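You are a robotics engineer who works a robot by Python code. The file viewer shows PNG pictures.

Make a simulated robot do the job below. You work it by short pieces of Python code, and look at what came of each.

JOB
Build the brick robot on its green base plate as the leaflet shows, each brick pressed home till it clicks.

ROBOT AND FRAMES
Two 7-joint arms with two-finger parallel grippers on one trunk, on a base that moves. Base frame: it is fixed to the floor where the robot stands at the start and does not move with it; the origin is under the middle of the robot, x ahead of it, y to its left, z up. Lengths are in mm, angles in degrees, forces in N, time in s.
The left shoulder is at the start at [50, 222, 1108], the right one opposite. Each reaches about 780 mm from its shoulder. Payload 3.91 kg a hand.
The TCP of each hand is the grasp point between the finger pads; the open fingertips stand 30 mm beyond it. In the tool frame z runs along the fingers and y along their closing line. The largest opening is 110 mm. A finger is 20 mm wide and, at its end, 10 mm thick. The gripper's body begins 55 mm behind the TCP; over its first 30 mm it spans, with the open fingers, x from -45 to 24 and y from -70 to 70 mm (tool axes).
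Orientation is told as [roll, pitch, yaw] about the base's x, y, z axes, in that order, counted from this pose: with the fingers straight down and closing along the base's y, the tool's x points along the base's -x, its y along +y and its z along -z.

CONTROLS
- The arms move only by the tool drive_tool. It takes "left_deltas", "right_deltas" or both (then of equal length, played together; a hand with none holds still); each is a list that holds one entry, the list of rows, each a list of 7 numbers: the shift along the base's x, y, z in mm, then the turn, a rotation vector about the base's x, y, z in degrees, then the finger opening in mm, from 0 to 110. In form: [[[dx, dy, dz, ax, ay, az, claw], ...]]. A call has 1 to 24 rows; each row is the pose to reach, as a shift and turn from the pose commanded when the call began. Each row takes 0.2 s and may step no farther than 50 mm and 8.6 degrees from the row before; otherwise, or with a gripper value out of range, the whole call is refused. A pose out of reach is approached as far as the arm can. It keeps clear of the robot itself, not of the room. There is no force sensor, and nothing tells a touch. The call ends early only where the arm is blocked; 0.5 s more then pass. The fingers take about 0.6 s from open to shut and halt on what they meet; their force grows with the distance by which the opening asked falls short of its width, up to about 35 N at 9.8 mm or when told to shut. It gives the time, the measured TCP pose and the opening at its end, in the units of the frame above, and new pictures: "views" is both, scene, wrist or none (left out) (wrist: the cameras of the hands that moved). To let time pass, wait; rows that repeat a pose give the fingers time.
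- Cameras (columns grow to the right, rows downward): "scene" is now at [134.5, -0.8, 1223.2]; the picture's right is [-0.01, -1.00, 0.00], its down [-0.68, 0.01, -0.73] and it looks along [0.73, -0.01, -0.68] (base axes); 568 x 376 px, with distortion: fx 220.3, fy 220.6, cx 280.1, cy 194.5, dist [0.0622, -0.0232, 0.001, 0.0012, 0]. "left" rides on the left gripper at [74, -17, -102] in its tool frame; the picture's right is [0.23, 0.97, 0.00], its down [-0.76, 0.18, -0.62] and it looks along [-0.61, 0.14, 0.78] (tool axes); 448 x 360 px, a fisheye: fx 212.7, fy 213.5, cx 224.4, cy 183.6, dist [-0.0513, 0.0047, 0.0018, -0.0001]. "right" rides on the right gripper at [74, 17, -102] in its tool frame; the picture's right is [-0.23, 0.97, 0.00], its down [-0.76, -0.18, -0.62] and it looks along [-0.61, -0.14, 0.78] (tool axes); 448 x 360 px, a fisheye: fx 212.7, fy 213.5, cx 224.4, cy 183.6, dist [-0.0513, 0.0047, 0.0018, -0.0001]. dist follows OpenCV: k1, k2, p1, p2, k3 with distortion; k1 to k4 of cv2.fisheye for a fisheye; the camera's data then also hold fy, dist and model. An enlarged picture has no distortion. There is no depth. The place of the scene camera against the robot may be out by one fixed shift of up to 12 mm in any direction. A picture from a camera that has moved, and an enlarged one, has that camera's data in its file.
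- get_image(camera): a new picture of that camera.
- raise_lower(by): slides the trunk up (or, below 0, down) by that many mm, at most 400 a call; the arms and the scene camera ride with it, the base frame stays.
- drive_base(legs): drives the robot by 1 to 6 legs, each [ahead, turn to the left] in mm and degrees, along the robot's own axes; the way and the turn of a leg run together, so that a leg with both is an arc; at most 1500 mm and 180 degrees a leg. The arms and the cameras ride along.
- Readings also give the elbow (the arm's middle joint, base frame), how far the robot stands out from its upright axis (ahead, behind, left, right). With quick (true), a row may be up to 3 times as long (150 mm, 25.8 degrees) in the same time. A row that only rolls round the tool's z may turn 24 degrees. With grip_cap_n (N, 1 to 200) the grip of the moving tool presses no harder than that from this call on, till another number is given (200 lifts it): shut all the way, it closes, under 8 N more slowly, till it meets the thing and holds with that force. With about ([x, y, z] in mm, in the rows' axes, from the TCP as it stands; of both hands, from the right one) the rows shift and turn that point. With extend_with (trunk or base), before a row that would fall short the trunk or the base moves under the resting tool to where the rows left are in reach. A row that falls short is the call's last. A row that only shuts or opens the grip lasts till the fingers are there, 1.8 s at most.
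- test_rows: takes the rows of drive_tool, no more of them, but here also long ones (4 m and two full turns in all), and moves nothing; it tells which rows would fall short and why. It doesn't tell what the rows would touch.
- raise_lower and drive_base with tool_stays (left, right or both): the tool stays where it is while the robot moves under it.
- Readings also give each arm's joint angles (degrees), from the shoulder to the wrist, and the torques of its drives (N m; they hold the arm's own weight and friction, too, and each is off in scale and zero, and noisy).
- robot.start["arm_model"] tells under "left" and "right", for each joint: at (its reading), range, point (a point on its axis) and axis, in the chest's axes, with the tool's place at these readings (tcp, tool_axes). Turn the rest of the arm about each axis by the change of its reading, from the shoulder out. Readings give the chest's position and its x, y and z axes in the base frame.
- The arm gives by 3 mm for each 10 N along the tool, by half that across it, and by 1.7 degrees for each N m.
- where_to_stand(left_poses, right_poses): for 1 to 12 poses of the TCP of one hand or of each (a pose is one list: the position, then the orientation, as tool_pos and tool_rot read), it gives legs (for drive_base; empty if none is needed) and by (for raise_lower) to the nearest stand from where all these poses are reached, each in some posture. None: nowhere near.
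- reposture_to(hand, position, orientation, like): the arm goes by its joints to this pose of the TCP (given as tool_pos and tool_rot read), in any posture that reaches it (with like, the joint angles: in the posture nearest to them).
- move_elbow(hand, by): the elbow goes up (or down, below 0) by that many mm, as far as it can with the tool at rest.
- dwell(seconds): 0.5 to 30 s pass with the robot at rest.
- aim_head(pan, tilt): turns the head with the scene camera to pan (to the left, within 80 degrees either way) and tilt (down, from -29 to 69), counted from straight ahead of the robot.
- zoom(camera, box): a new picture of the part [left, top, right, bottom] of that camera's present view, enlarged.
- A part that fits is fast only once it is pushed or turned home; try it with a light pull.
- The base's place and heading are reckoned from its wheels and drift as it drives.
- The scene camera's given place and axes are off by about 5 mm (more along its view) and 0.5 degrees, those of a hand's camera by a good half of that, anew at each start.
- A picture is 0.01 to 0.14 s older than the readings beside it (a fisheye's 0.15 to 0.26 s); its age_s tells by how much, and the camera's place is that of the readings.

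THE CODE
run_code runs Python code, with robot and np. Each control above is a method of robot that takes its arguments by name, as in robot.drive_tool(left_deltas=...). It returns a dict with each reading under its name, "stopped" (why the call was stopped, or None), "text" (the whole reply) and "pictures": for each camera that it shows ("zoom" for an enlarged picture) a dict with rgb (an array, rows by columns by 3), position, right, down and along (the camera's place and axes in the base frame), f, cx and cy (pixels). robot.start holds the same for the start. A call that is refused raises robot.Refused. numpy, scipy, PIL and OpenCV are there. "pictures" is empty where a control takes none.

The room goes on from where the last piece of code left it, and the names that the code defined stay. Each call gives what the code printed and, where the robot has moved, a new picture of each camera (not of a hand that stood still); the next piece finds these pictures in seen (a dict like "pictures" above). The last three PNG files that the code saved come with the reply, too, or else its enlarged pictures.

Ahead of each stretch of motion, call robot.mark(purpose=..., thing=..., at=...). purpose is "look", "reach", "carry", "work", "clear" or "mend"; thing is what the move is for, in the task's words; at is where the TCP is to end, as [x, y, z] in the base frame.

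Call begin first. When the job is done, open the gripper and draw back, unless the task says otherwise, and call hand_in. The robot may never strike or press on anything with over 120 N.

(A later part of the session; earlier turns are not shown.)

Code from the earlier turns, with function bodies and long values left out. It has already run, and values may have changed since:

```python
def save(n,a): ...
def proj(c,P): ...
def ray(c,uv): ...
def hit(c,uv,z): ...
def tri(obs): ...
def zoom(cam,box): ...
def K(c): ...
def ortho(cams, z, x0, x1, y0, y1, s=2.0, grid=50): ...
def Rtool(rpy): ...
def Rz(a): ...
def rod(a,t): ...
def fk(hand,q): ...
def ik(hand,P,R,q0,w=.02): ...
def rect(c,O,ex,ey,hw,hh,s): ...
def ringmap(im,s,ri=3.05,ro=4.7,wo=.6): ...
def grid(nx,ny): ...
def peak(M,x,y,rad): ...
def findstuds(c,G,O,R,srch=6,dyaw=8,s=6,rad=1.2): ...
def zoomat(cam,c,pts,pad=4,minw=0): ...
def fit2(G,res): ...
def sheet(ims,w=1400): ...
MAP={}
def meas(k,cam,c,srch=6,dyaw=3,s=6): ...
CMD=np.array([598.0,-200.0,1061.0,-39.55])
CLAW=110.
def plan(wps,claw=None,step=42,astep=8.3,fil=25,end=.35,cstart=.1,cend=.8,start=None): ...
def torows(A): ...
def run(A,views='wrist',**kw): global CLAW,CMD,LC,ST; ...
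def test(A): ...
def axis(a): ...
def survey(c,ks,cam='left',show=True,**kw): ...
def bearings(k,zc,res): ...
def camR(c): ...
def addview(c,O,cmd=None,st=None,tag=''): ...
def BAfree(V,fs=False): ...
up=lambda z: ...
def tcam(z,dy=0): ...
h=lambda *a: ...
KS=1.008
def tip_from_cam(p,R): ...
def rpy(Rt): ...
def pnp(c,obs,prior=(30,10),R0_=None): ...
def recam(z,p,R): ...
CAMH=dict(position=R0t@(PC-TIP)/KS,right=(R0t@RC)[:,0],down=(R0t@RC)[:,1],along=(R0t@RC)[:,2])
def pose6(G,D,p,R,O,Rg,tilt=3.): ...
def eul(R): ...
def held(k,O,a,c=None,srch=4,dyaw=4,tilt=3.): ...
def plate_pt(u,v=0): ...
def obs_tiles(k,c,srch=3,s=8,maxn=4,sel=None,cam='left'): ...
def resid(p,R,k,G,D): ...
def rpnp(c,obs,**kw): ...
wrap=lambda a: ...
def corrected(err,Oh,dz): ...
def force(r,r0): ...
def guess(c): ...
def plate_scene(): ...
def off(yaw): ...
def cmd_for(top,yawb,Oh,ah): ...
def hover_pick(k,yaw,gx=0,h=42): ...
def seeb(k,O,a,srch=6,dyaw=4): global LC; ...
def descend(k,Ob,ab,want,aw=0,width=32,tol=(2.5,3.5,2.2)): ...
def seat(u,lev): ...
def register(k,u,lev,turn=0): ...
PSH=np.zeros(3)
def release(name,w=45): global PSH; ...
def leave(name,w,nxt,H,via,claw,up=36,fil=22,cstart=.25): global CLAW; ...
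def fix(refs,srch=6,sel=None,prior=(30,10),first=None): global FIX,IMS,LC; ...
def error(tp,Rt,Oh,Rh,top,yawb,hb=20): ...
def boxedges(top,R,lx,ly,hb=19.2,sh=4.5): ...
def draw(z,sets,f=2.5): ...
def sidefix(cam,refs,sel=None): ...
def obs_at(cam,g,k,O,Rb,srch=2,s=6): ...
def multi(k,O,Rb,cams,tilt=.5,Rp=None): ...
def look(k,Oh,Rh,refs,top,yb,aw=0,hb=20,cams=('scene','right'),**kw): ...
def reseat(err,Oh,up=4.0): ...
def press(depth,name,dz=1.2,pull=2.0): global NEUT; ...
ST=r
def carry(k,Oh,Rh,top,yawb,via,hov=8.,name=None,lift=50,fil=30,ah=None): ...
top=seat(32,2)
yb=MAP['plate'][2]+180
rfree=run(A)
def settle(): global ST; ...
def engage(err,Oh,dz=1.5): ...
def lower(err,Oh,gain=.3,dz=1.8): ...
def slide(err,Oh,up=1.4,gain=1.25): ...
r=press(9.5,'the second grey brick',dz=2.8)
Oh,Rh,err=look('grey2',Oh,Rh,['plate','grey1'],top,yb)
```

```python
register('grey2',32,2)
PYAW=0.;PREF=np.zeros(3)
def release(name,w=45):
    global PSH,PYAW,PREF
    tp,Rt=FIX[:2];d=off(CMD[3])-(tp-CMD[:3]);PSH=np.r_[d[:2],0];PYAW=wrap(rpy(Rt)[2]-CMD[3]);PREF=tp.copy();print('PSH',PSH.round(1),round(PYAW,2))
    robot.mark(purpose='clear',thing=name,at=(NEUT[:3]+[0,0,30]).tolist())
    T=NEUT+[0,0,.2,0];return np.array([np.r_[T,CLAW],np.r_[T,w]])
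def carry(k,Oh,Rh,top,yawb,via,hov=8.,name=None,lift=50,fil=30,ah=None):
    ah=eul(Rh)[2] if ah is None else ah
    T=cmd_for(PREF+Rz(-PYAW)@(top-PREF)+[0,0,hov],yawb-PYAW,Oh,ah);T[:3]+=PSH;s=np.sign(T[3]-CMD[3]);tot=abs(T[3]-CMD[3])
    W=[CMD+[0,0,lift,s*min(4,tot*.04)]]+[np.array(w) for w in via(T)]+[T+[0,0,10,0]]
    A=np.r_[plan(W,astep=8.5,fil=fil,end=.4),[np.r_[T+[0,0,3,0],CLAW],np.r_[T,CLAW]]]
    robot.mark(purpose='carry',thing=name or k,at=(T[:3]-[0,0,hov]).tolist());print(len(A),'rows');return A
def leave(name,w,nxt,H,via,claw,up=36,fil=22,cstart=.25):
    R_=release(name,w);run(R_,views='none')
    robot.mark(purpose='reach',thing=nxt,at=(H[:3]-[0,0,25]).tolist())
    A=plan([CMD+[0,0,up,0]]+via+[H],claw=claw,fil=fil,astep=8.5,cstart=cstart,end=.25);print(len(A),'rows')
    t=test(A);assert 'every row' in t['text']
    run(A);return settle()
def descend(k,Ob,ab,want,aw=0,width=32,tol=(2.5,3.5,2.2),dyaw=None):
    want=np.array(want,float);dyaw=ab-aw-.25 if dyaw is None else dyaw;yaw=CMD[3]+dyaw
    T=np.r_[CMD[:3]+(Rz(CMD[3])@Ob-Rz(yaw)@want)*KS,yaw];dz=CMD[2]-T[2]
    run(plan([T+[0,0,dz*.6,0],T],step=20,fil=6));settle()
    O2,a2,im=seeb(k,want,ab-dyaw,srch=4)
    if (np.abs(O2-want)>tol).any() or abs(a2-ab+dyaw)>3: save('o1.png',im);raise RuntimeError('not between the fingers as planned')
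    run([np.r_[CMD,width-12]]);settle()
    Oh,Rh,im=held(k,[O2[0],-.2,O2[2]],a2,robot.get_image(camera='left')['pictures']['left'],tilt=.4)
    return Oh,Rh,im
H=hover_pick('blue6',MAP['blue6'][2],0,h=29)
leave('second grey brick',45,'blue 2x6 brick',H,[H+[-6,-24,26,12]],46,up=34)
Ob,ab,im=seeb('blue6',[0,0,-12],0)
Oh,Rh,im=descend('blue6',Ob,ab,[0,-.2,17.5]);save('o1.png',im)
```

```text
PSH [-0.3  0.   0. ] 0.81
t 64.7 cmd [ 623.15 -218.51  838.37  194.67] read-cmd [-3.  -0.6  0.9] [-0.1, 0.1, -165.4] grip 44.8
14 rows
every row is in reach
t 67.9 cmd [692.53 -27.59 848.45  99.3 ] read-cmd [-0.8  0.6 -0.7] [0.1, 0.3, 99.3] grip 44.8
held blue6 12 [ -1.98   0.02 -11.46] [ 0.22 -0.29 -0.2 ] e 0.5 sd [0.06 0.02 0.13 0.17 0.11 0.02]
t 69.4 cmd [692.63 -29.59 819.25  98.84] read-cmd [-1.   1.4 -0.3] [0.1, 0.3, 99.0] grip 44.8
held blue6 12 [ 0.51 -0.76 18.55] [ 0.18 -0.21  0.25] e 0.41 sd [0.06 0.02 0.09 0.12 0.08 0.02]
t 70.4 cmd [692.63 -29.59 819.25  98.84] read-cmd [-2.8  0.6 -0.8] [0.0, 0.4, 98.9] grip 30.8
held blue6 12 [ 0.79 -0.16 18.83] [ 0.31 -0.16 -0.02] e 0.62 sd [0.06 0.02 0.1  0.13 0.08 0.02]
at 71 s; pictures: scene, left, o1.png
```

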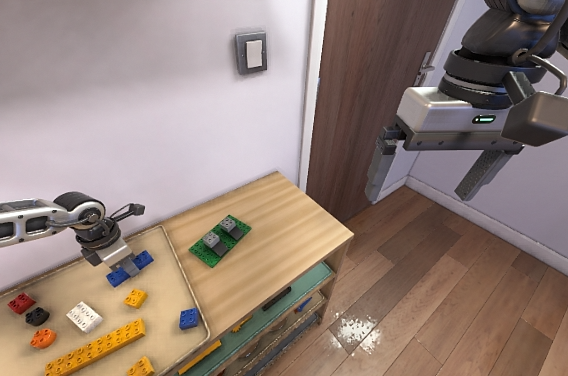

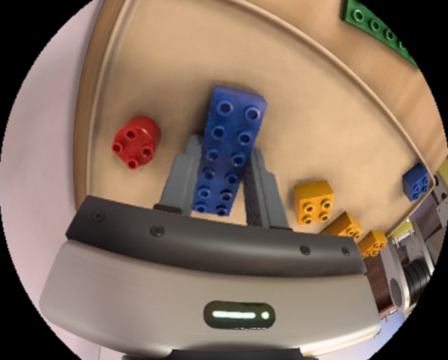

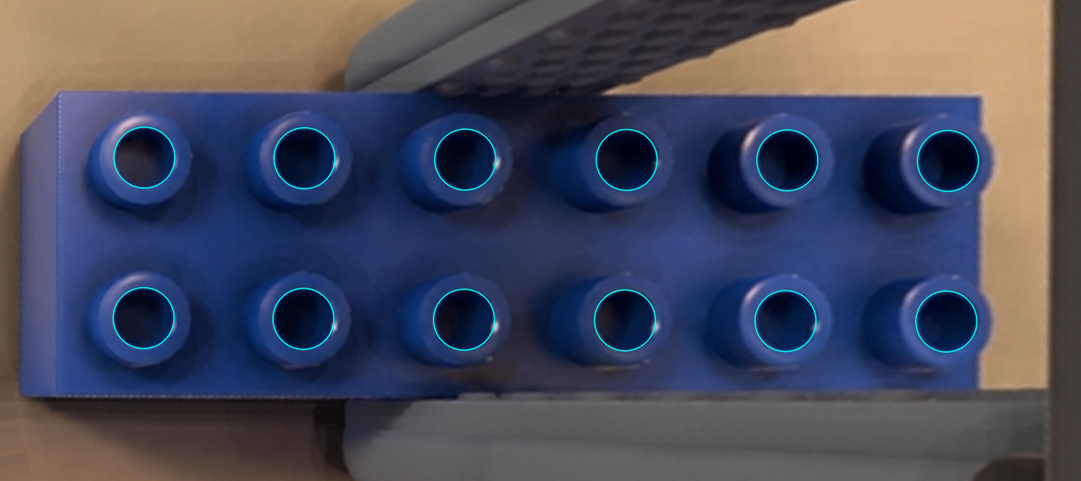

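```python
top=seat(0,3);yb=MAP['plate'][2]+90
A=carry('blue6',Oh,Rh,top,yb,lambda T:[T+[2,6,32,0]],name='blue 2x6 brick onto the legs',lift=68);print(A.round(0))
run(A);rfree=settle()
Oh,Rh,err=look('blue6',Oh,Rh,['plate'],top,yb)
```

```text
11 rows
[[ 693.  -30.  839.   99.   20.]
 [ 691.  -34.  876.   99.   20.]
 [ 682.  -68.  889.  100.   20.]
 [ 672. -105.  891.  101.   20.]
 [ 662. -142.  893.  102.   20.]
 [ 651. -179.  894.  103.   20.]
 [ 641. -217.  896.  104.   20.]
 [ 633. -243.  890.  105.   20.]
 [ 632. -248.  876.  105.   20.]
 [ 632. -248.  869.  105.   20.]
 [ 632. -248.  866.  105.   20.]]
t 73.4 cmd [ 631.9  -248.18  865.5   104.86] read-cmd [-0.9 -0.3 -1.1] [-0.1, 0.1, 104.7] grip 30.8
fix {'plate': 23} e 0.52 tip-cmd [  3.72   1.57 -30.85] rpy [-0.32  0.16  0.46]
scene {'plate': 27} e 0.23 [ 6.4 -6.8 -8.3]
right {'plate': 31} e 0.32 [ 5.6 -0.5 -0.8]
multi [('left', [1.1, 0.4, 0.7, 0.6, 0.6, 1.2, 0.5, 1.0, 0.9, 0.7, 0.5, 0.8]), ('scene', [0.6, 0.5, 1.4, 0.5, 0.8, 0.4, 0.8]), ('right', [0.9, 0.6, 0.9, 0.5, 1.7, 2.8, 2.3, 2.8])]
in hand [ 0.74 -0.15 18.94] [ 0.34 -0.2  -0.02]
brick - seat [ 0.38  1.93  6.76 -0.35] tilt [ 0.02 -0.04]
at 74 s; pictures: scene, left, o1.png
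```

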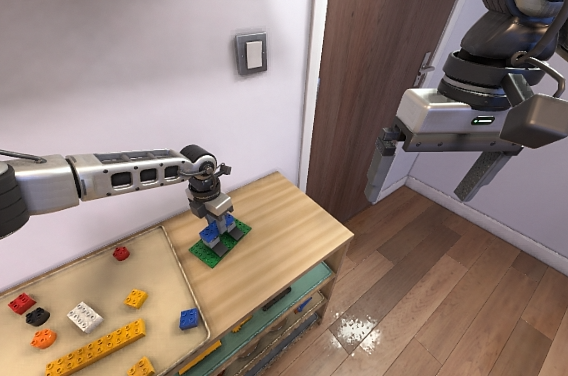

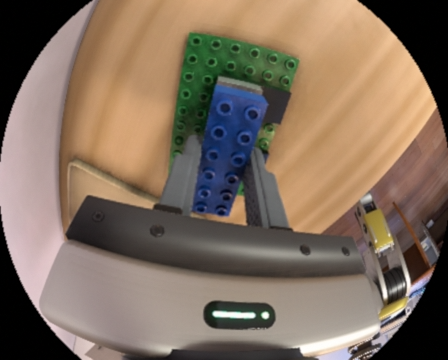

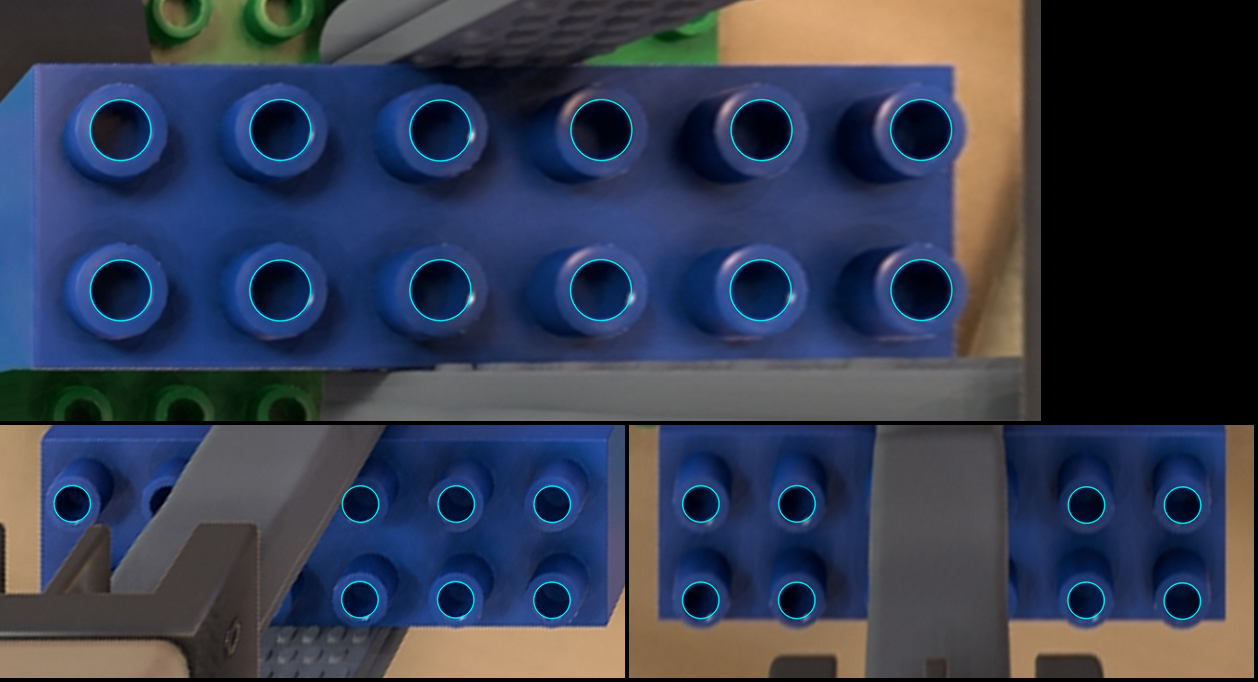

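```python
def shrink(err,d=.45):
    e=err.copy();n=np.hypot(*e[:2]);e[:2]*=max(n-d,n*.5)/max(n,1e-6);return e
def touch(err,Oh,dz=2.9):
    T=corrected(shrink(err),Oh,dz);h=CMD[2]-T[2]
    run([np.r_[T+[0,0,max(h-1.,2.6),0],CLAW],np.r_[T+[0,0,1.6,0],CLAW],np.r_[T,CLAW]]);return settle()
def captured(err): return err[2]<3.85 and np.hypot(*err[:2])<.45
def seatit(k,Oh,Rh,err,refs,top,yb,n=2,**kw):
    touch(err,Oh);Oh,Rh,err=look(k,Oh,Rh,refs,top,yb,**kw)
    for i in range(n):
        if captured(err): break
        if err[2]>4.65: T=corrected(shrink(err,.2)*[1,1,0,.7],Oh,2.9-err[2])
        else: T=corrected(err*[1.2,1.2,0,.8],Oh,0)
        run([np.r_[T,CLAW]]);settle();Oh,Rh,err=look(k,Oh,Rh,refs,top,yb,**kw)
    print('captured',captured(err),force(ST,rfree));return Oh,Rh,err
Oh,Rh,err=seatit('blue6',Oh,Rh,err,['plate'],top,yb,n=1)
```

```text
t 74.7 cmd [ 631.6  -249.68  861.59  105.21] read-cmd [-1.4 -1.4  0.3] [0.1, 0.1, 105.1] grip 30.8
fix {'plate': 24} e 0.57 tip-cmd [  3.59   0.95 -30.01] rpy [-0.27  0.02  0.5 ]
scene {'plate': 26} e 0.28 [ 6.5 -5.6 -8.2]
right {'plate': 31} e 0.37 [ 5.2  0.8 -1.2]
multi [('left', [0.2, 1.2, 1.3, 1.4, 1.2, 1.5, 0.6, 1.1, 0.7, 1.1, 0.8, 0.1]), ('scene', [0.3, 1.1, 0.6, 1.1, 1.2, 0.5, 1.0]), ('right', [1.7, 0.6, 1.5, 0.5, 1.4, 3.2, 2.7, 3.2])]
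in hand [ 0.84 -0.13 18.79] [ 0.43 -0.21  0.  ]
brick - seat [-0.13 -0.11  3.54  0.06] tilt [ 0.17 -0.19]
captured True [-0.3  0.9  1.7]
at 75 s; pictures: scene, left, o1.png
```

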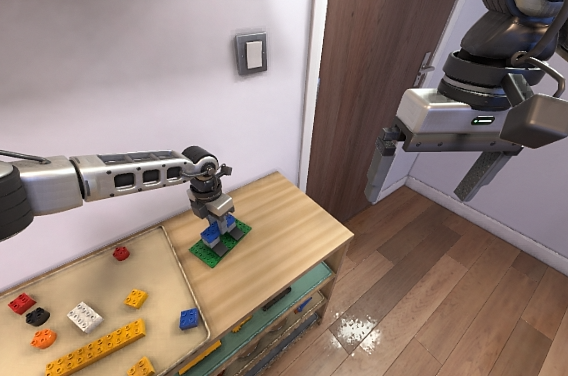

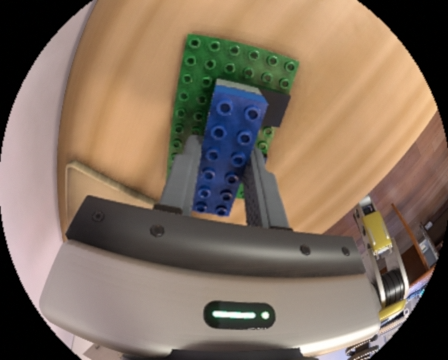

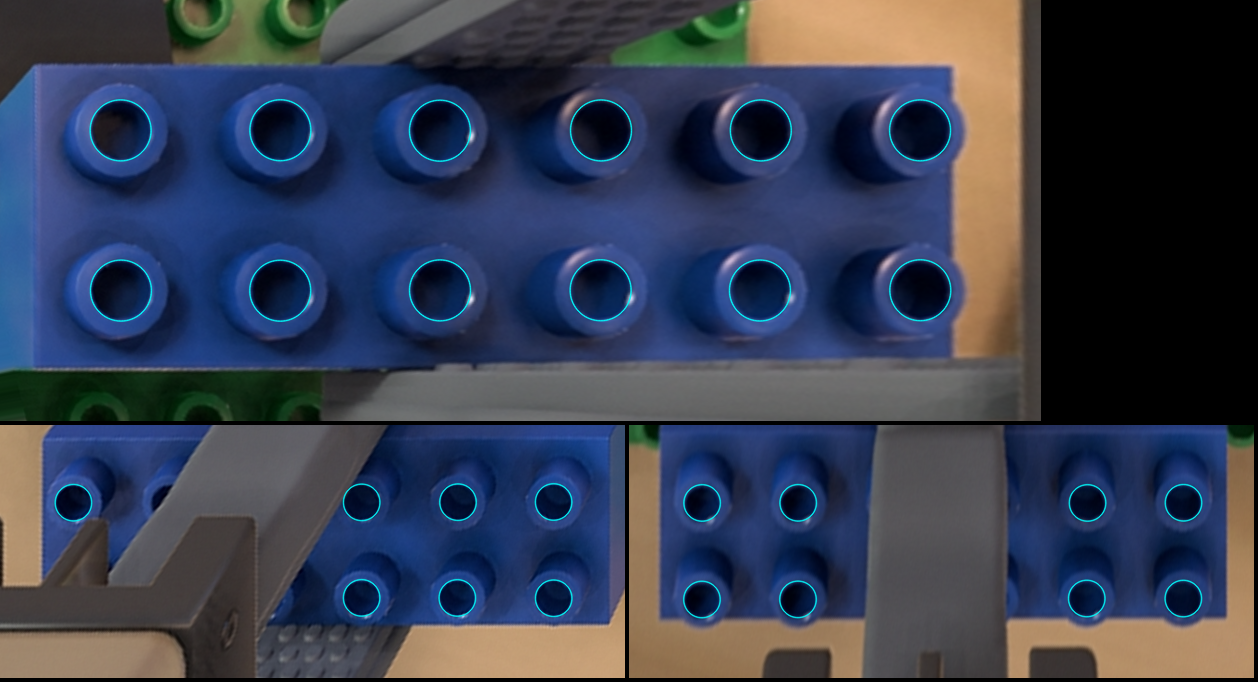

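```python
r=press(14,'the blue 2x6 brick',dz=3.0);settle()
Oh,Rh,err=look('blue6',Oh,Rh,['plate'],top,yb)
zs=zoom('scene',[190,205,255,270]);save('o2.png',up(zs))
```

```text
t 76.3 cmd [ 631.6  -249.68  844.59  105.21] read-cmd [-1.2 -1.3 14.4] [0.1, 0.1, 105.1] grip 30.8
force [-4.7 12.3 34.6]
t 77.2 cmd [ 631.6  -249.68  860.59  105.21] read-cmd [-1.2 -0.3  0.4] [0.1, 0.0, 105.0] grip 30.8
force [-1.   1.5  0.6]
fix {'plate': 23} e 0.55 tip-cmd [  3.56   1.04 -32.64] rpy [-0.34  0.26  0.49]
scene {'plate': 26} e 0.19 [  6.6  -5.2 -10.8]
right {'plate': 32} e 0.35 [ 5.5  1.4 -3.1]
multi [('left', [1.2, 0.5, 1.0, 0.8, 0.1, 1.1, 0.7, 1.0, 0.6, 0.2, 0.1, 1.2]), ('scene', [2.4, 2.2, 2.3, 2.3, 2.0, 2.1, 2.0]), ('right', [0.9, 0.7, 0.9, 0.8, 2.0, 1.5, 2.2, 1.1])]
in hand [ 0.85 -0.13 18.81] [ 0.47 -0.31 -0.03]
brick - seat [-0.19  0.02 -0.08  0.02] tilt [ 0.13 -0.05]
at 78 s; pictures: scene, o1.png, o2.png
```

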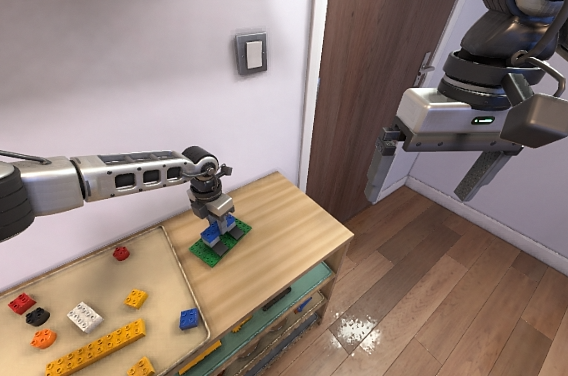

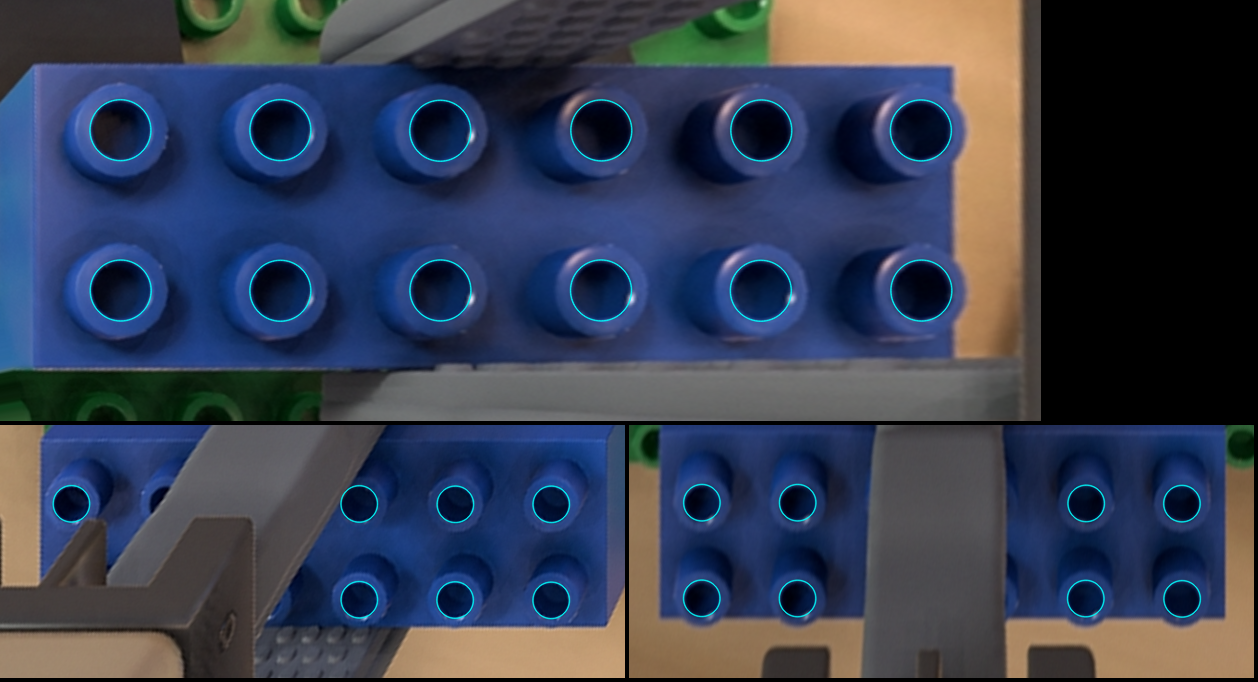

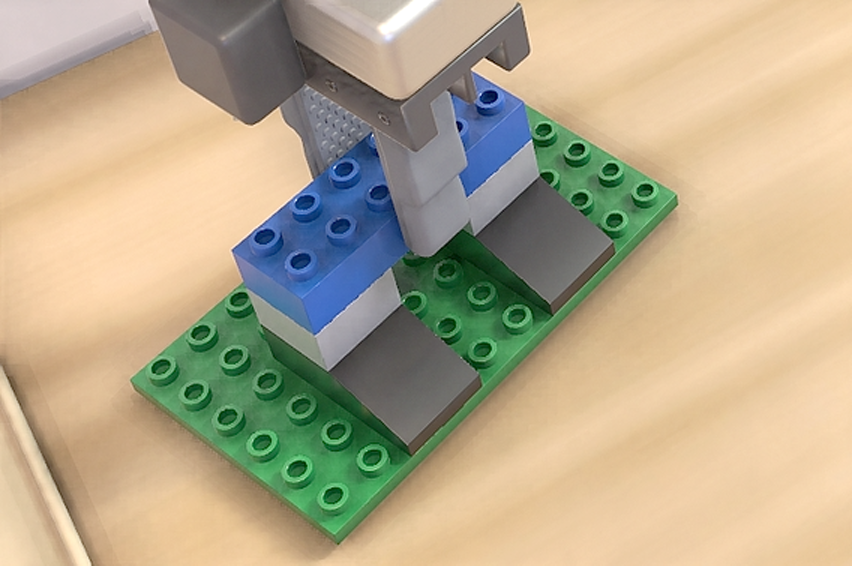

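```python
register('blue6',0,3,90)
H=hover_pick('red',MAP['red'][2],0,h=29)
leave('blue 2x6 brick',45,'red 2x2 brick',H,[H+[-12,-40,28,8]],46,up=32,fil=30)
Ob,ab,im=seeb('red',[0,0,-12],0)
Oh,Rh,im=descend('red',Ob,ab,[0,-.2,17.5]);save('o1.png',im)
```

```text
PSH [-1.1 -1.5  0. ] 0.49
t 78.3 cmd [ 631.6  -249.68  858.79  105.21] read-cmd [-0.3 -0.5  1.3] [0.1, 0.1, 105.0] grip 44.7
14 rows
every row is in reach
t 81.5 cmd [757.69 179.55 848.45  22.47] read-cmd [ 0.1  1.8 -1.1] [0.1, 0.1, 22.4] grip 44.7
held red 4 [ -2.36  -0.96 -10.4 ] [ 0.03 -0.1   0.02] e 0.22 sd [0.14 0.03 0.27 0.26 0.26 0.11]
t 83.0 cmd [755.79 177.93 820.32  22.24] read-cmd [-0.1  0.7 -0.1] [0.0, -0.1, 22.4] grip 44.7
held red 4 [ 1.17 -0.17 16.2 ] [ 0.01 -0.3  -0.09] e 0.41 sd [0.15 0.04 0.22 0.23 0.23 0.12]
t 84.0 cmd [755.79 177.93 820.32  22.24] read-cmd [-0.2  0.7 -0.3] [0.0, 0.1, 22.4] grip 30.5
held red 4 [ 1.26 -0.14 16.25] [ 0.02 -0.36 -0.09] e 0.36 sd [0.13 0.03 0.2  0.22 0.23 0.1 ]
at 85 s; pictures: scene, left, o1.png
```

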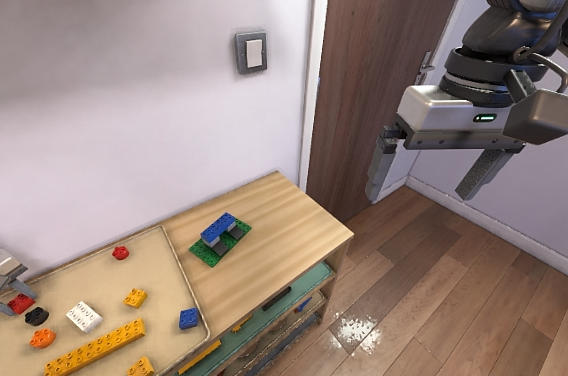

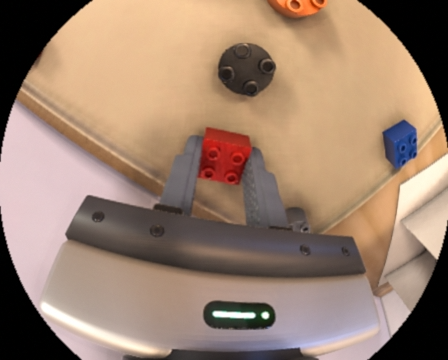

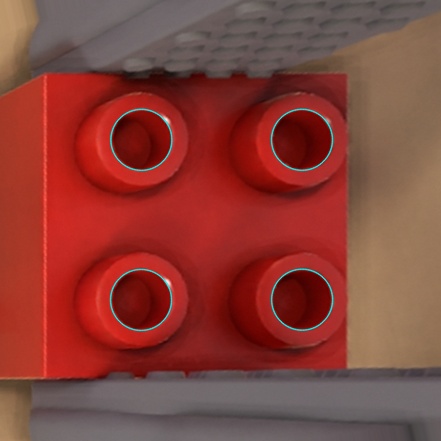

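```python
top=seat(0,4);yb=MAP['plate'][2]+90
A=carry('red',Oh,Rh,top,yb,lambda T:[T+[2,8,30,-1]],name='red 2x2 brick onto the middle of the blue brick',lift=55);print(A[[0,1,2,3,-6,-5,-4,-3,-2,-1]].round(0))
run(A);rfree=settle();refs=['plate','blue6']
Oh,Rh,err=look('red',Oh,Rh,refs,top,yb)
assert np.hypot(*err[:2])<4 and 5<err[2]<12
Oh,Rh,err=seatit('red',Oh,Rh,err,refs,top,yb,n=2)
```

```text
16 rows
[[ 756.  178.  840.   23.   20.]
 [ 752.  164.  874.   28.   20.]
 [ 741.  126.  880.   35.   20.]
 [ 730.   88.  884.   42.   20.]
 [ 653. -177.  911.   92.   20.]
 [ 642. -215.  915.   99.   20.]
 [ 634. -243.  911.  104.   20.]
 [ 632. -250.  897.  105.   20.]
 [ 632. -250.  890.  105.   20.]
 [ 632. -250.  887.  105.   20.]]
t 88.2 cmd [ 631.7  -250.04  887.29  105.26] read-cmd [-1.5  0.2 -0.7] [-0.2, -0.1, 105.4] grip 30.5
fix {'plate': 25, 'blue6': 6} e 0.67 tip-cmd [  2.24   1.75 -29.96] rpy [-0.49  0.05  0.78]
scene {'plate': 26, 'blue6': 7} e 0.31 [ 8.3 -4.6 -6.9]
right {'plate': 32, 'blue6': 8} e 0.41 [ 5.8  0.7 -0.4]
multi [('left', [0.2, 0.5, 0.4, 0.3]), ('scene', [2.9, 3.1]), ('right', [10.9, 7.6, 10.3, 9.3])]
in hand [ 1.2  -0.12 16.28] [ 0.1  -0.65 -0.09]
brick - seat [-1.4   0.85  7.57  0.3 ] tilt [-0.39 -0.59]
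t 89.6 cmd [ 632.72 -250.66  882.56  104.96] read-cmd [-1.4  0.4  0.6] [-0.1, -0.1, 104.8] grip 30.5
fix {'plate': 25, 'blue6': 6} e 0.65 tip-cmd [  3.64   1.75 -28.7 ] rpy [-0.34 -0.    0.58]
scene {'plate': 26, 'blue6': 7} e 0.33 [ 8.4 -4.5 -6.7]
right {'plate': 31, 'blue6': 8} e 0.42 [ 6.2  0.5 -0. ]
multi [('left', [0.3, 0.6, 0.4, 0.9]), ('scene', [2.7, 1.5]), ('right', [5.8, 6.0, 6.0])]
in hand [ 1.12 -0.14 16.41] [ 0.18 -0.47 -0.03]
brick - seat [ 1.04  0.1   4.23 -0.14] tilt [-0.16 -0.48]
t 90.5 cmd [ 631.46 -250.78  882.56  105.07] read-cmd [-0.5  0.7  1.5] [-0.2, -0.1, 104.8] grip 30.5
fix {'plate': 24, 'blue6': 6} e 0.74 tip-cmd [  3.76   1.96 -29.55] rpy [-0.49  0.03  0.57]
scene {'plate': 26, 'blue6': 7} e 0.35 [ 8.4 -4.9 -7. ]
right {'plate': 31, 'blue6': 8} e 0.44 [ 5.9  0.3 -0.4]
multi [('left', [0.4, 0.8, 0.4, 0.9]), ('scene', [1.4, 0.5]), ('right', [3.1, 6.3, 7.3])]
in hand [ 1.09 -0.14 16.45] [ 0.21 -0.44 -0.02]
brick - seat [-0.08  0.15  3.42 -0.03] tilt [-0.29 -0.41]
captured True [0.8 0.8 1.1]
at 91 s; pictures: scene, left, o1.png
```

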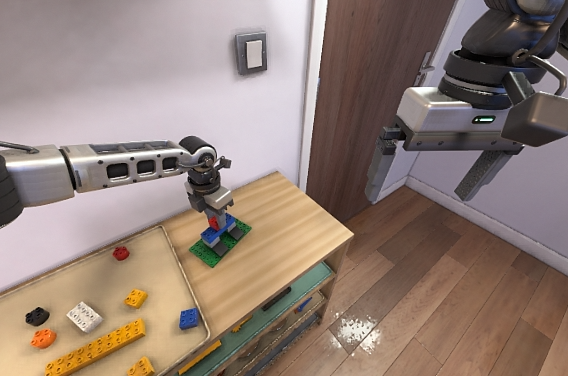

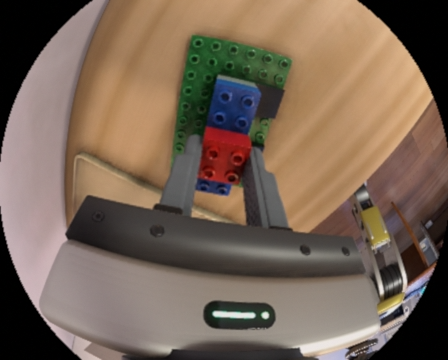

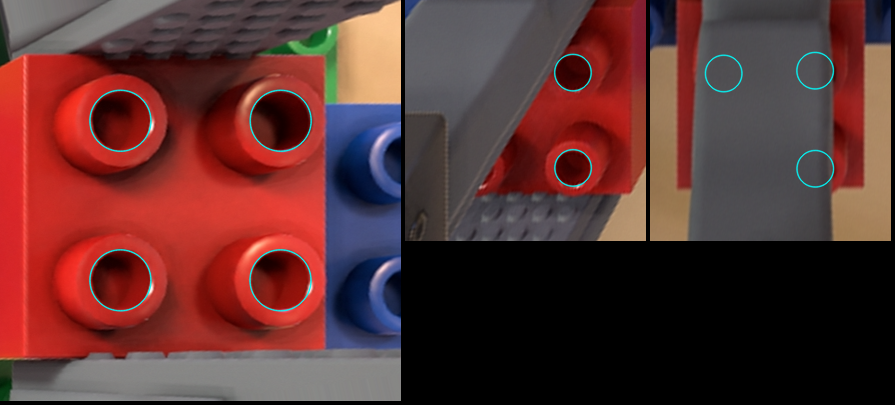

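```python
def shrink(err,d=None):
    e=err.copy();e[:2]*=.6 if d is None else .85;e[3]*=.7;return e
r=press(9.5,'the red 2x2 brick',dz=3.0);settle()
Oh,Rh,err=look('red',Oh,Rh,refs,top,yb,cams=('scene',))
```

```text
t 91.9 cmd [ 631.46 -250.78  870.06  105.07] read-cmd [-1.4  0.5  9.8] [-0.2, 0.0, 104.8] grip 30.5
force [-0.4  7.7 25.8]
t 92.7 cmd [ 631.46 -250.78  881.56  105.07] read-cmd [-2.1  0.5  0. ] [-0.1, -0.1, 104.8] grip 30.5
force [-0.4  0.5 -1. ]
fix {'plate': 24, 'blue6': 6} e 0.83 tip-cmd [  3.83   1.94 -32.06] rpy [-0.45  0.07  0.62]
scene {'plate': 26, 'blue6': 7} e 0.3 [ 8.  -5.6 -9.1]
multi [('left', [0.3, 0.6, 0.5, 1.0]), ('scene', [1.6, 1.6])]
in hand [ 1.11 -0.15 16.43] [ 0.31 -0.54  0.  ]
brick - seat [-0.06  0.16 -0.1   0.05] tilt [-0.14 -0.46]
at 93 s; pictures: scene, o1.png
```

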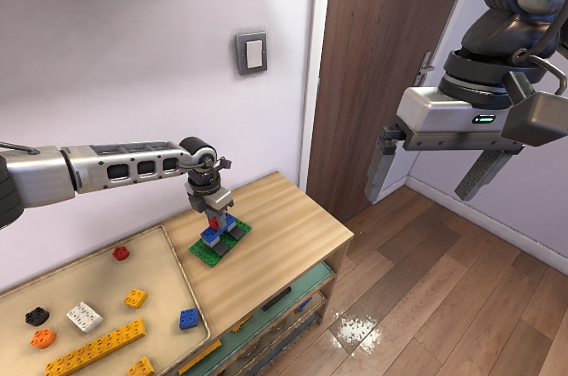

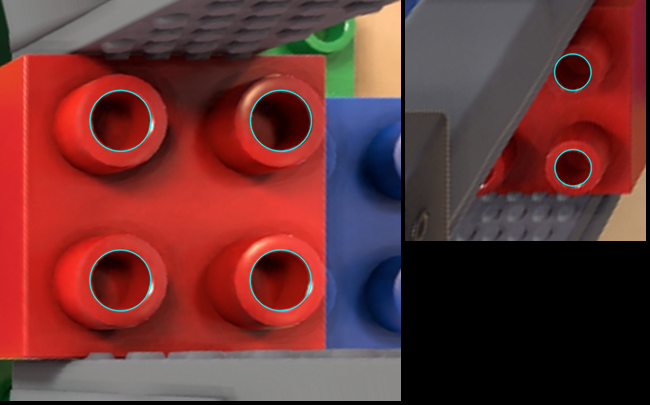

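```python
register('red',0,4)
H=hover_pick('blue1',MAP['blue1'][2]+90,2.5,h=29)
leave('red brick',45,'first blue 2x2 brick',H,[H+[18,-18,40,5]],39,up=32,fil=30)
Ob,ab,im=seeb('blue1',[-2.5,0,-12],0)
zc=dict(zoom('left',[150,90,320,220]),**CAMH)
save('o1.png',sheet([im,ortho([zc],Ob[2]-13.2,-40,40,-50,50,7,10)]))
```

```text
PSH [-1.4 -2.4  0. ] 0.62
t 93.9 cmd [ 631.46 -250.78  879.76  105.07] read-cmd [-2.   0.2  1.4] [-0.1, -0.1, 104.8] grip 45.2
8 rows
every row is in reach
t 96.1 cmd [484.23 -88.3  848.45  62.69] read-cmd [-0.8  1.3 -1.4] [-0.1, -0.2, 62.5] grip 38.8
held blue1 4 [ -3.7    0.15 -10.33] [0.15 0.11 0.05] e 0.17 sd [0.13 0.04 0.26 0.27 0.26 0.11]
at 97 s; pictures: scene, left, o1.png
```

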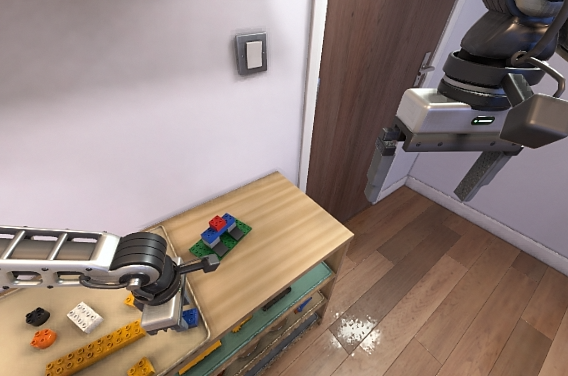

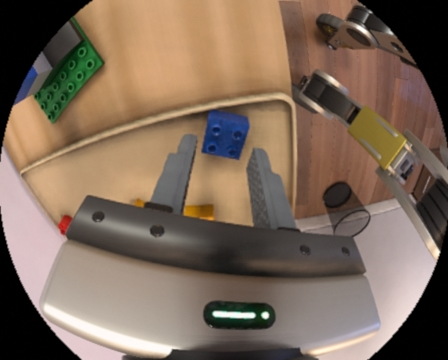

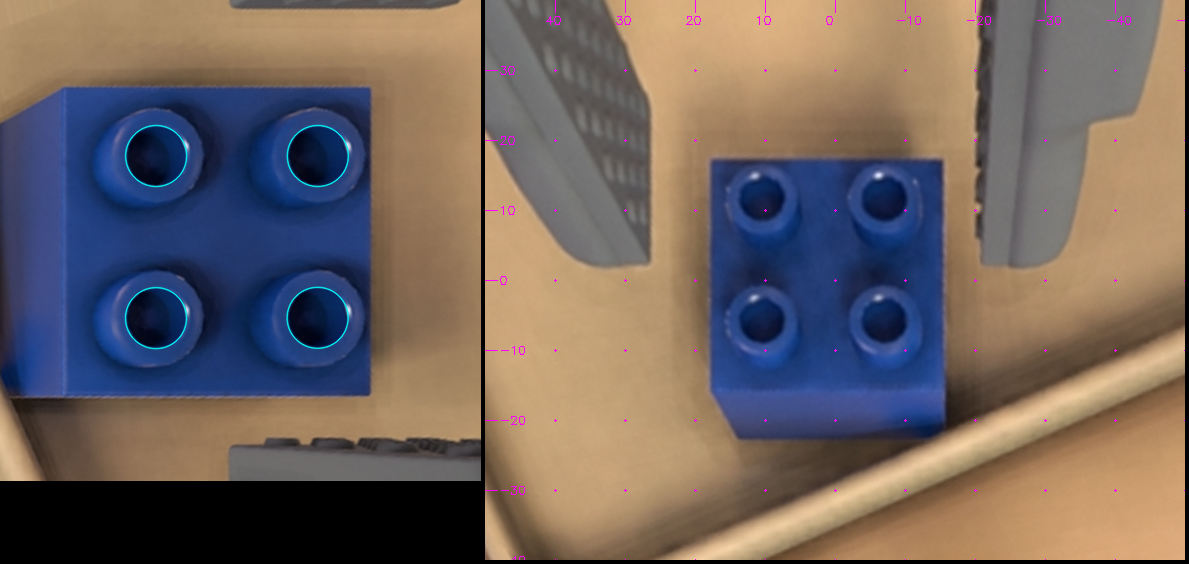

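```python
Oh,Rh,im=descend('blue1',Ob,ab,[-2,-.2,15.5])
top=seat(-32,4);yb=MAP['plate'][2]+90;out=np.r_[-4*axis(yb),0]
A=carry('blue1',Oh,Rh,top+out,yb,lambda T:[T+[-22,10,36,-3],T+[0,0,26,0]],name='first blue 2x2 brick beside the red one',lift=60);print(A.round(0))
run(A);rfree=settle();refs=['plate','blue6','red']
Oh,Rh,err=look('blue1',Oh,Rh,refs,top,yb,cams=('scene',));print(err[:3]-out)
```

```text
t 97.7 cmd [483.14 -89.67 822.41  62.49] read-cmd [-0.6 -0.3 -0.1] [-0.1, -0.2, 62.5] grip 38.8
held blue1 4 [-1.1   0.24 14.76] [ 0.22 -0.29  0.02] e 0.34 sd [0.13 0.04 0.21 0.23 0.23 0.11]
t 98.7 cmd [483.14 -89.67 822.41  62.49] read-cmd [-0.5 -0.4 -0. ] [-0.1, -0.2, 62.5] grip 30.5
held blue1 4 [-1.04 -0.12 14.71] [ 0.16 -0.28  0.  ] e 0.26 sd [0.13 0.03 0.2  0.22 0.22 0.1 ]
11 rows
[[ 483.  -90.  843.   63.   20.]
 [ 491. -100.  881.   66.   20.]
 [ 515. -132.  892.   73.   20.]
 [ 539. -166.  900.   80.   20.]
 [ 563. -199.  908.   87.   20.]
 [ 588. -232.  915.   94.   20.]
 [ 613. -265.  922.  100.   20.]
 [ 637. -282.  915.  105.   20.]
 [ 640. -283.  899.  105.   20.]
 [ 640. -283.  892.  105.   20.]
 [ 640. -283.  889.  105.   20.]]
t 101.8 cmd [ 640.19 -283.47  888.83  105.03] read-cmd [-1.1  0.4 -1.5] [-0.1, 0.3, 104.9] grip 30.5
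fix {'plate': 21, 'blue6': 2, 'red': 4} e 0.68 tip-cmd [  5.34   2.2  -31.26] rpy [-0.15  0.26  0.66]
scene {'plate': 25, 'blue6': 4, 'red': 4} e 0.3 [ 9.1 -5.8 -6.3]
multi [('left', [0.5, 0.2, 0.3, 1.3]), ('scene', [1.6, 0.9])]
in hand [-1.   -0.08 14.67] [ 0.33 -0.38  0.12]
brick - seat [ 2.06 -3.58  6.21  0.15] tilt [ 0.19 -0.13]
[0.98275939 0.26933657 6.20777831]
at 102 s; pictures: scene, left, o1.png
```

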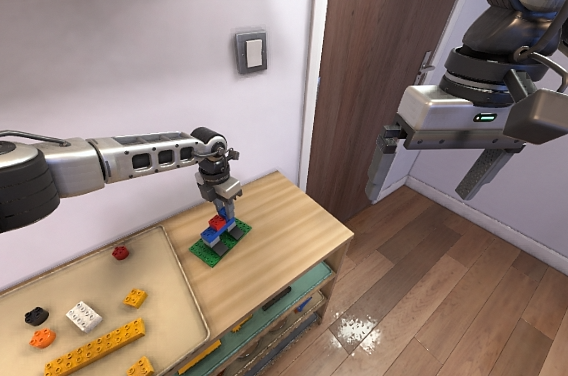

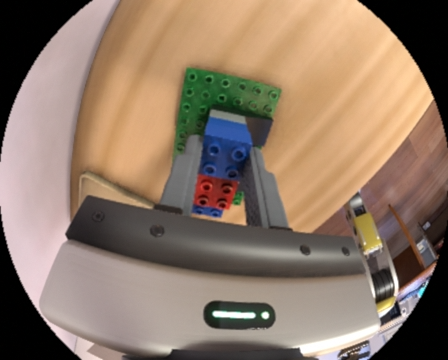

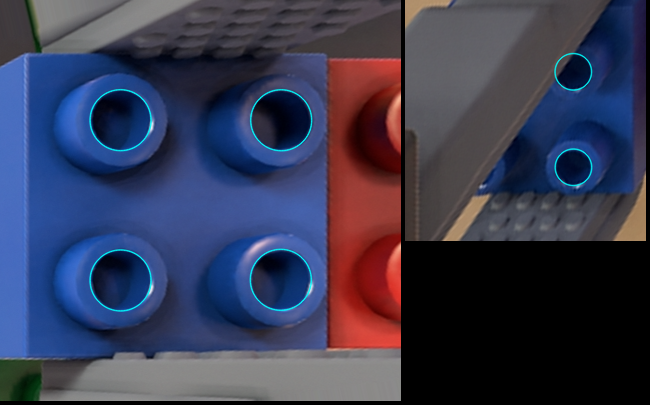

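```python
def seatit(k,Oh,Rh,err,refs,top,yb,n=2,out=np.zeros(3),**kw):
    e=err.copy();e[:2]=(err[:2]-out[:2])*.62+out[:2]*.9;e[3]*=.7
    T=corrected(e,Oh,2.9);h=CMD[2]-T[2]
    rows=[np.r_[T+[0,0,max(h-.7,3.),0],CLAW],np.r_[T+[0,0,1.8,0],CLAW],np.r_[T,CLAW]]
    if np.hypot(*e[:2])>2.5: rows=[np.r_[(T[:2]*.75+CMD[:2]*.25),CMD[2],T[3],CLAW]]+rows
    run(rows);settle();Oh,Rh,err=look(k,Oh,Rh,refs,top,yb,**kw)
    for i in range(n):
        if captured(err): break
        if err[2]>4.65: T=corrected(err*[.8,.8,0,.7],Oh,2.9-err[2])
        else: T=corrected(err*[1.2,1.2,0,.8],Oh,0)
        run([np.r_[T,CLAW]]);settle();Oh,Rh,err=look(k,Oh,Rh,refs,top,yb,**kw)
    print('captured',captured(err),force(ST,rfree));return Oh,Rh,err
Oh,Rh,err=seatit('blue1',Oh,Rh,err,refs,top,yb,n=2,out=out,cams=('scene',))
```

```text
t 103.4 cmd [ 638.6  -280.14  885.47  104.92] read-cmd [-1.5  0.8  0.1] [-0.1, 0.2, 104.9] grip 30.5
fix {'plate': 20, 'blue6': 2, 'red': 4} e 0.51 tip-cmd [  4.47   1.67 -29.87] rpy [-0.18  0.24  0.81]
scene {'plate': 25, 'blue6': 4, 'red': 4} e 0.3 [ 9.  -5.8 -6.3]
multi [('left', [0.3, 0.5, 0.3, 1.2]), ('scene', [3.6, 3.5])]
in hand [-0.87 -0.08 14.44] [ 0.34 -0.53  0.1 ]
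brick - seat [-0.45 -0.6   4.01  0.18] tilt [ 0.17 -0.28]
t 104.3 cmd [ 639.15 -279.41  885.47  104.78] read-cmd [-1.1 -0.2  0.2] [-0.1, 0.2, 104.9] grip 30.5
fix {'plate': 20, 'blue6': 2, 'red': 4} e 0.45 tip-cmd [  4.35   1.63 -29.92] rpy [-0.15  0.26  0.91]
scene {'plate': 25, 'blue6': 4, 'red': 4} e 0.3 [ 9.  -5.8 -6.3]
multi [('left', [0.4, 0.3, 0.2, 1.2]), ('scene', [1.3, 1.6])]
in hand [-0.94 -0.08 14.56] [ 0.4  -0.51  0.11]
brick - seat [-0.03  0.01  4.08  0.15] tilt [ 0.25 -0.25]
t 105.1 cmd [ 639.18 -279.43  885.47  104.66] read-cmd [-1.1 -0.2  0.3] [-0.1, 0.2, 104.9] grip 30.5
fix {'plate': 20, 'blue6': 2, 'red': 4} e 0.77 tip-cmd [  4.39   1.73 -29.93] rpy [-0.13  0.26  1.05]
scene {'plate': 25, 'blue6': 4, 'red': 4} e 0.3 [ 9.1 -5.9 -6.3]
multi [('left', [0.4, 0.4, 0.2, 1.2]), ('scene', [2.6, 3.1])]
in hand [-0.93 -0.08 14.56] [ 0.41 -0.53  0.1 ]
brick - seat [0.05 0.11 4.07 0.16] tilt [ 0.28 -0.27]
captured False [0.2 1.3 1.1]
at 106 s; pictures: scene, left, o1.png
```

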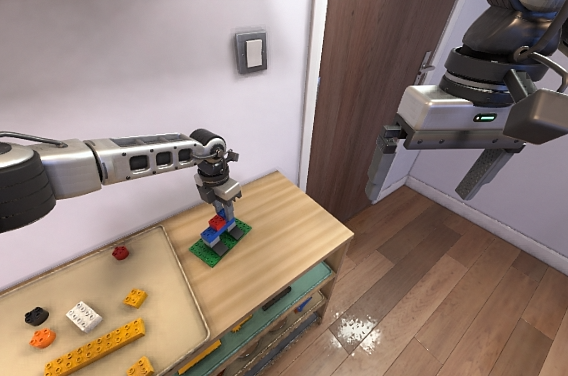

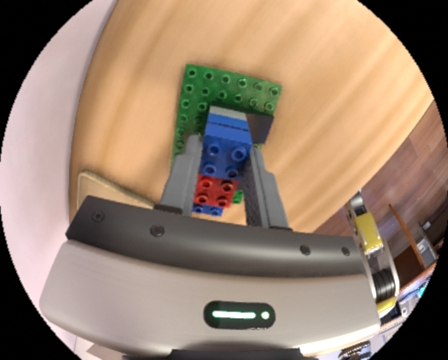

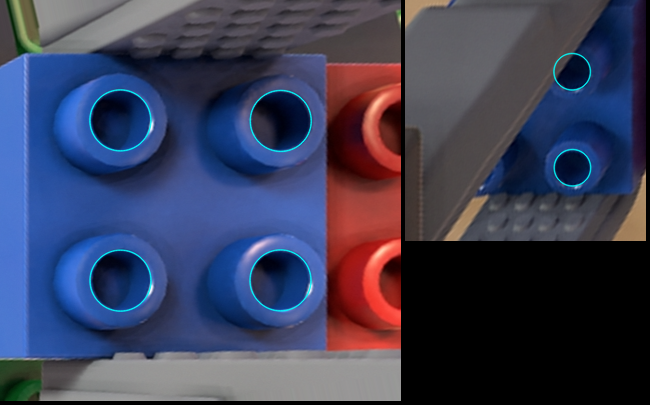

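```python
def captured(err): return (err[2]<3.8 and np.hypot(*err[:2])<.45) or (err[2]<4.5 and np.hypot(*err[:2])<.25)
def press(depth,name,dz=None,pull=2.0):
    global NEUT
    if dz is None: dz=err[2]-max(0,(FIX[0][2]-CMD[2])+30.0)
    NEUT=CMD-[0,0,dz,0];robot.mark(purpose='work',thing='press home and lightly pull '+name,at=NEUT[:3].tolist())
    ds=[-dz+1.6]+list(np.linspace(-dz+1.6,depth,int(np.ceil((depth+dz-1.6)/5.5))+1)[1:])
    r=run([np.r_[NEUT-[0,0,d,0],CLAW] for d in ds],views='none');print('force',force(r,rfree))
    r=run([np.r_[NEUT-[0,0,d,0],CLAW] for d in (depth*.35,-pull)]);print('force',force(r,rfree));return settle()
r=press(9.5,'the first blue 2x2 brick')
Oh,Rh,err=look('blue1',Oh,Rh,refs,top,yb,cams=('scene',))
```

```text
t 106.7 cmd [ 639.18 -279.43  871.97  104.66] read-cmd [-1.7 -0.8  9.3] [-0.1, 0.2, 104.9] grip 30.5
force [-2.3  7.6 20.1]
t 107.5 cmd [ 639.18 -279.43  883.47  104.66] read-cmd [-1.1 -1.  -0.6] [-0.1, 0.3, 104.9] grip 30.5
force [ 0.5 -0.  -1.2]
fix {'plate': 21, 'blue6': 2, 'red': 4} e 0.55 tip-cmd [  4.3    1.85 -32.03] rpy [-0.16  0.19  0.99]
scene {'plate': 25, 'blue6': 4, 'red': 4} e 0.31 [ 8.8 -5.5 -7.6]
multi [('left', [0.5, 0.6, 0.1, 1.0]), ('scene', [2.2, 1.7])]
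in hand [-0.89 -0.07 14.48] [ 0.42 -0.55  0.11]
brick - seat [-0.07  0.27 -0.11  0.11] tilt [ 0.26 -0.35]
at 108 s; pictures: scene, o1.png
```

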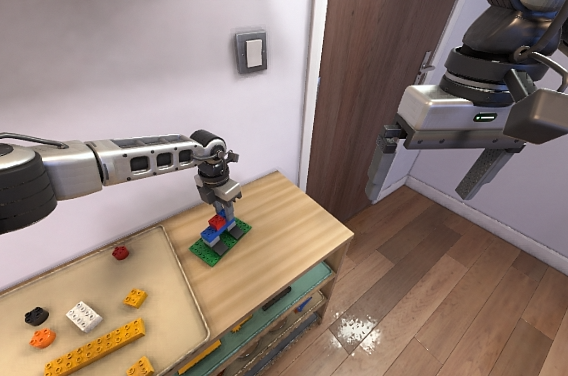

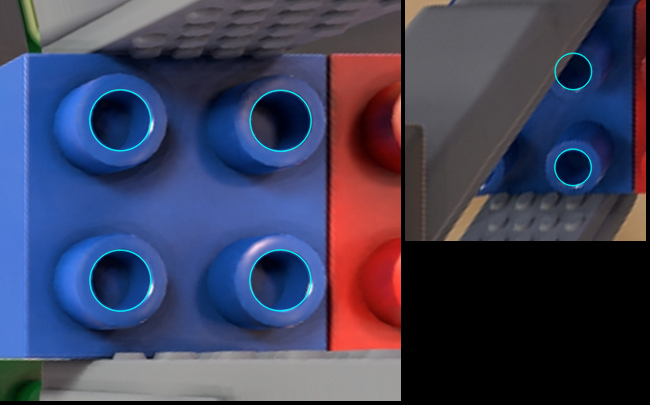

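```python
register('blue1',-32,4)
H=hover_pick('blue2',MAP['blue2'][2]+90,0,h=29)
leave('first blue 2x2 brick',45,'second blue 2x2 brick',H,[np.array([630,-130,922,96]),H+[0,-44,28,3]],42,up=34,fil=30)
Ob,ab,im=seeb('blue2',[0,0,-12],0)
zc=dict(zoom('left',[150,90,320,220]),**CAMH)
save('o1.png',sheet([im,ortho([zc],Ob[2]-13.2,-30,50,-50,50,7,10)]))
```

```text
PSH [-1.9 -2.3  0. ] 0.99
t 108.6 cmd [ 639.18 -279.43  881.67  104.66] read-cmd [-1.7 -0.5 -0.3] [0.2, 0.1, 104.6] grip 45.5
17 rows
every row is in reach
t 112.4 cmd [644.81 298.84 848.45  69.73] read-cmd [-1.2  0.3 -0.1] [-0.1, 0.3, 69.8] grip 42.8
held blue2 4 [ -1.01  -0.99 -11.82] [ 0.17 -0.01 -0.24] e 0.15 sd [0.14 0.03 0.27 0.27 0.26 0.11]
at 113 s; pictures: scene, left, o1.png
```

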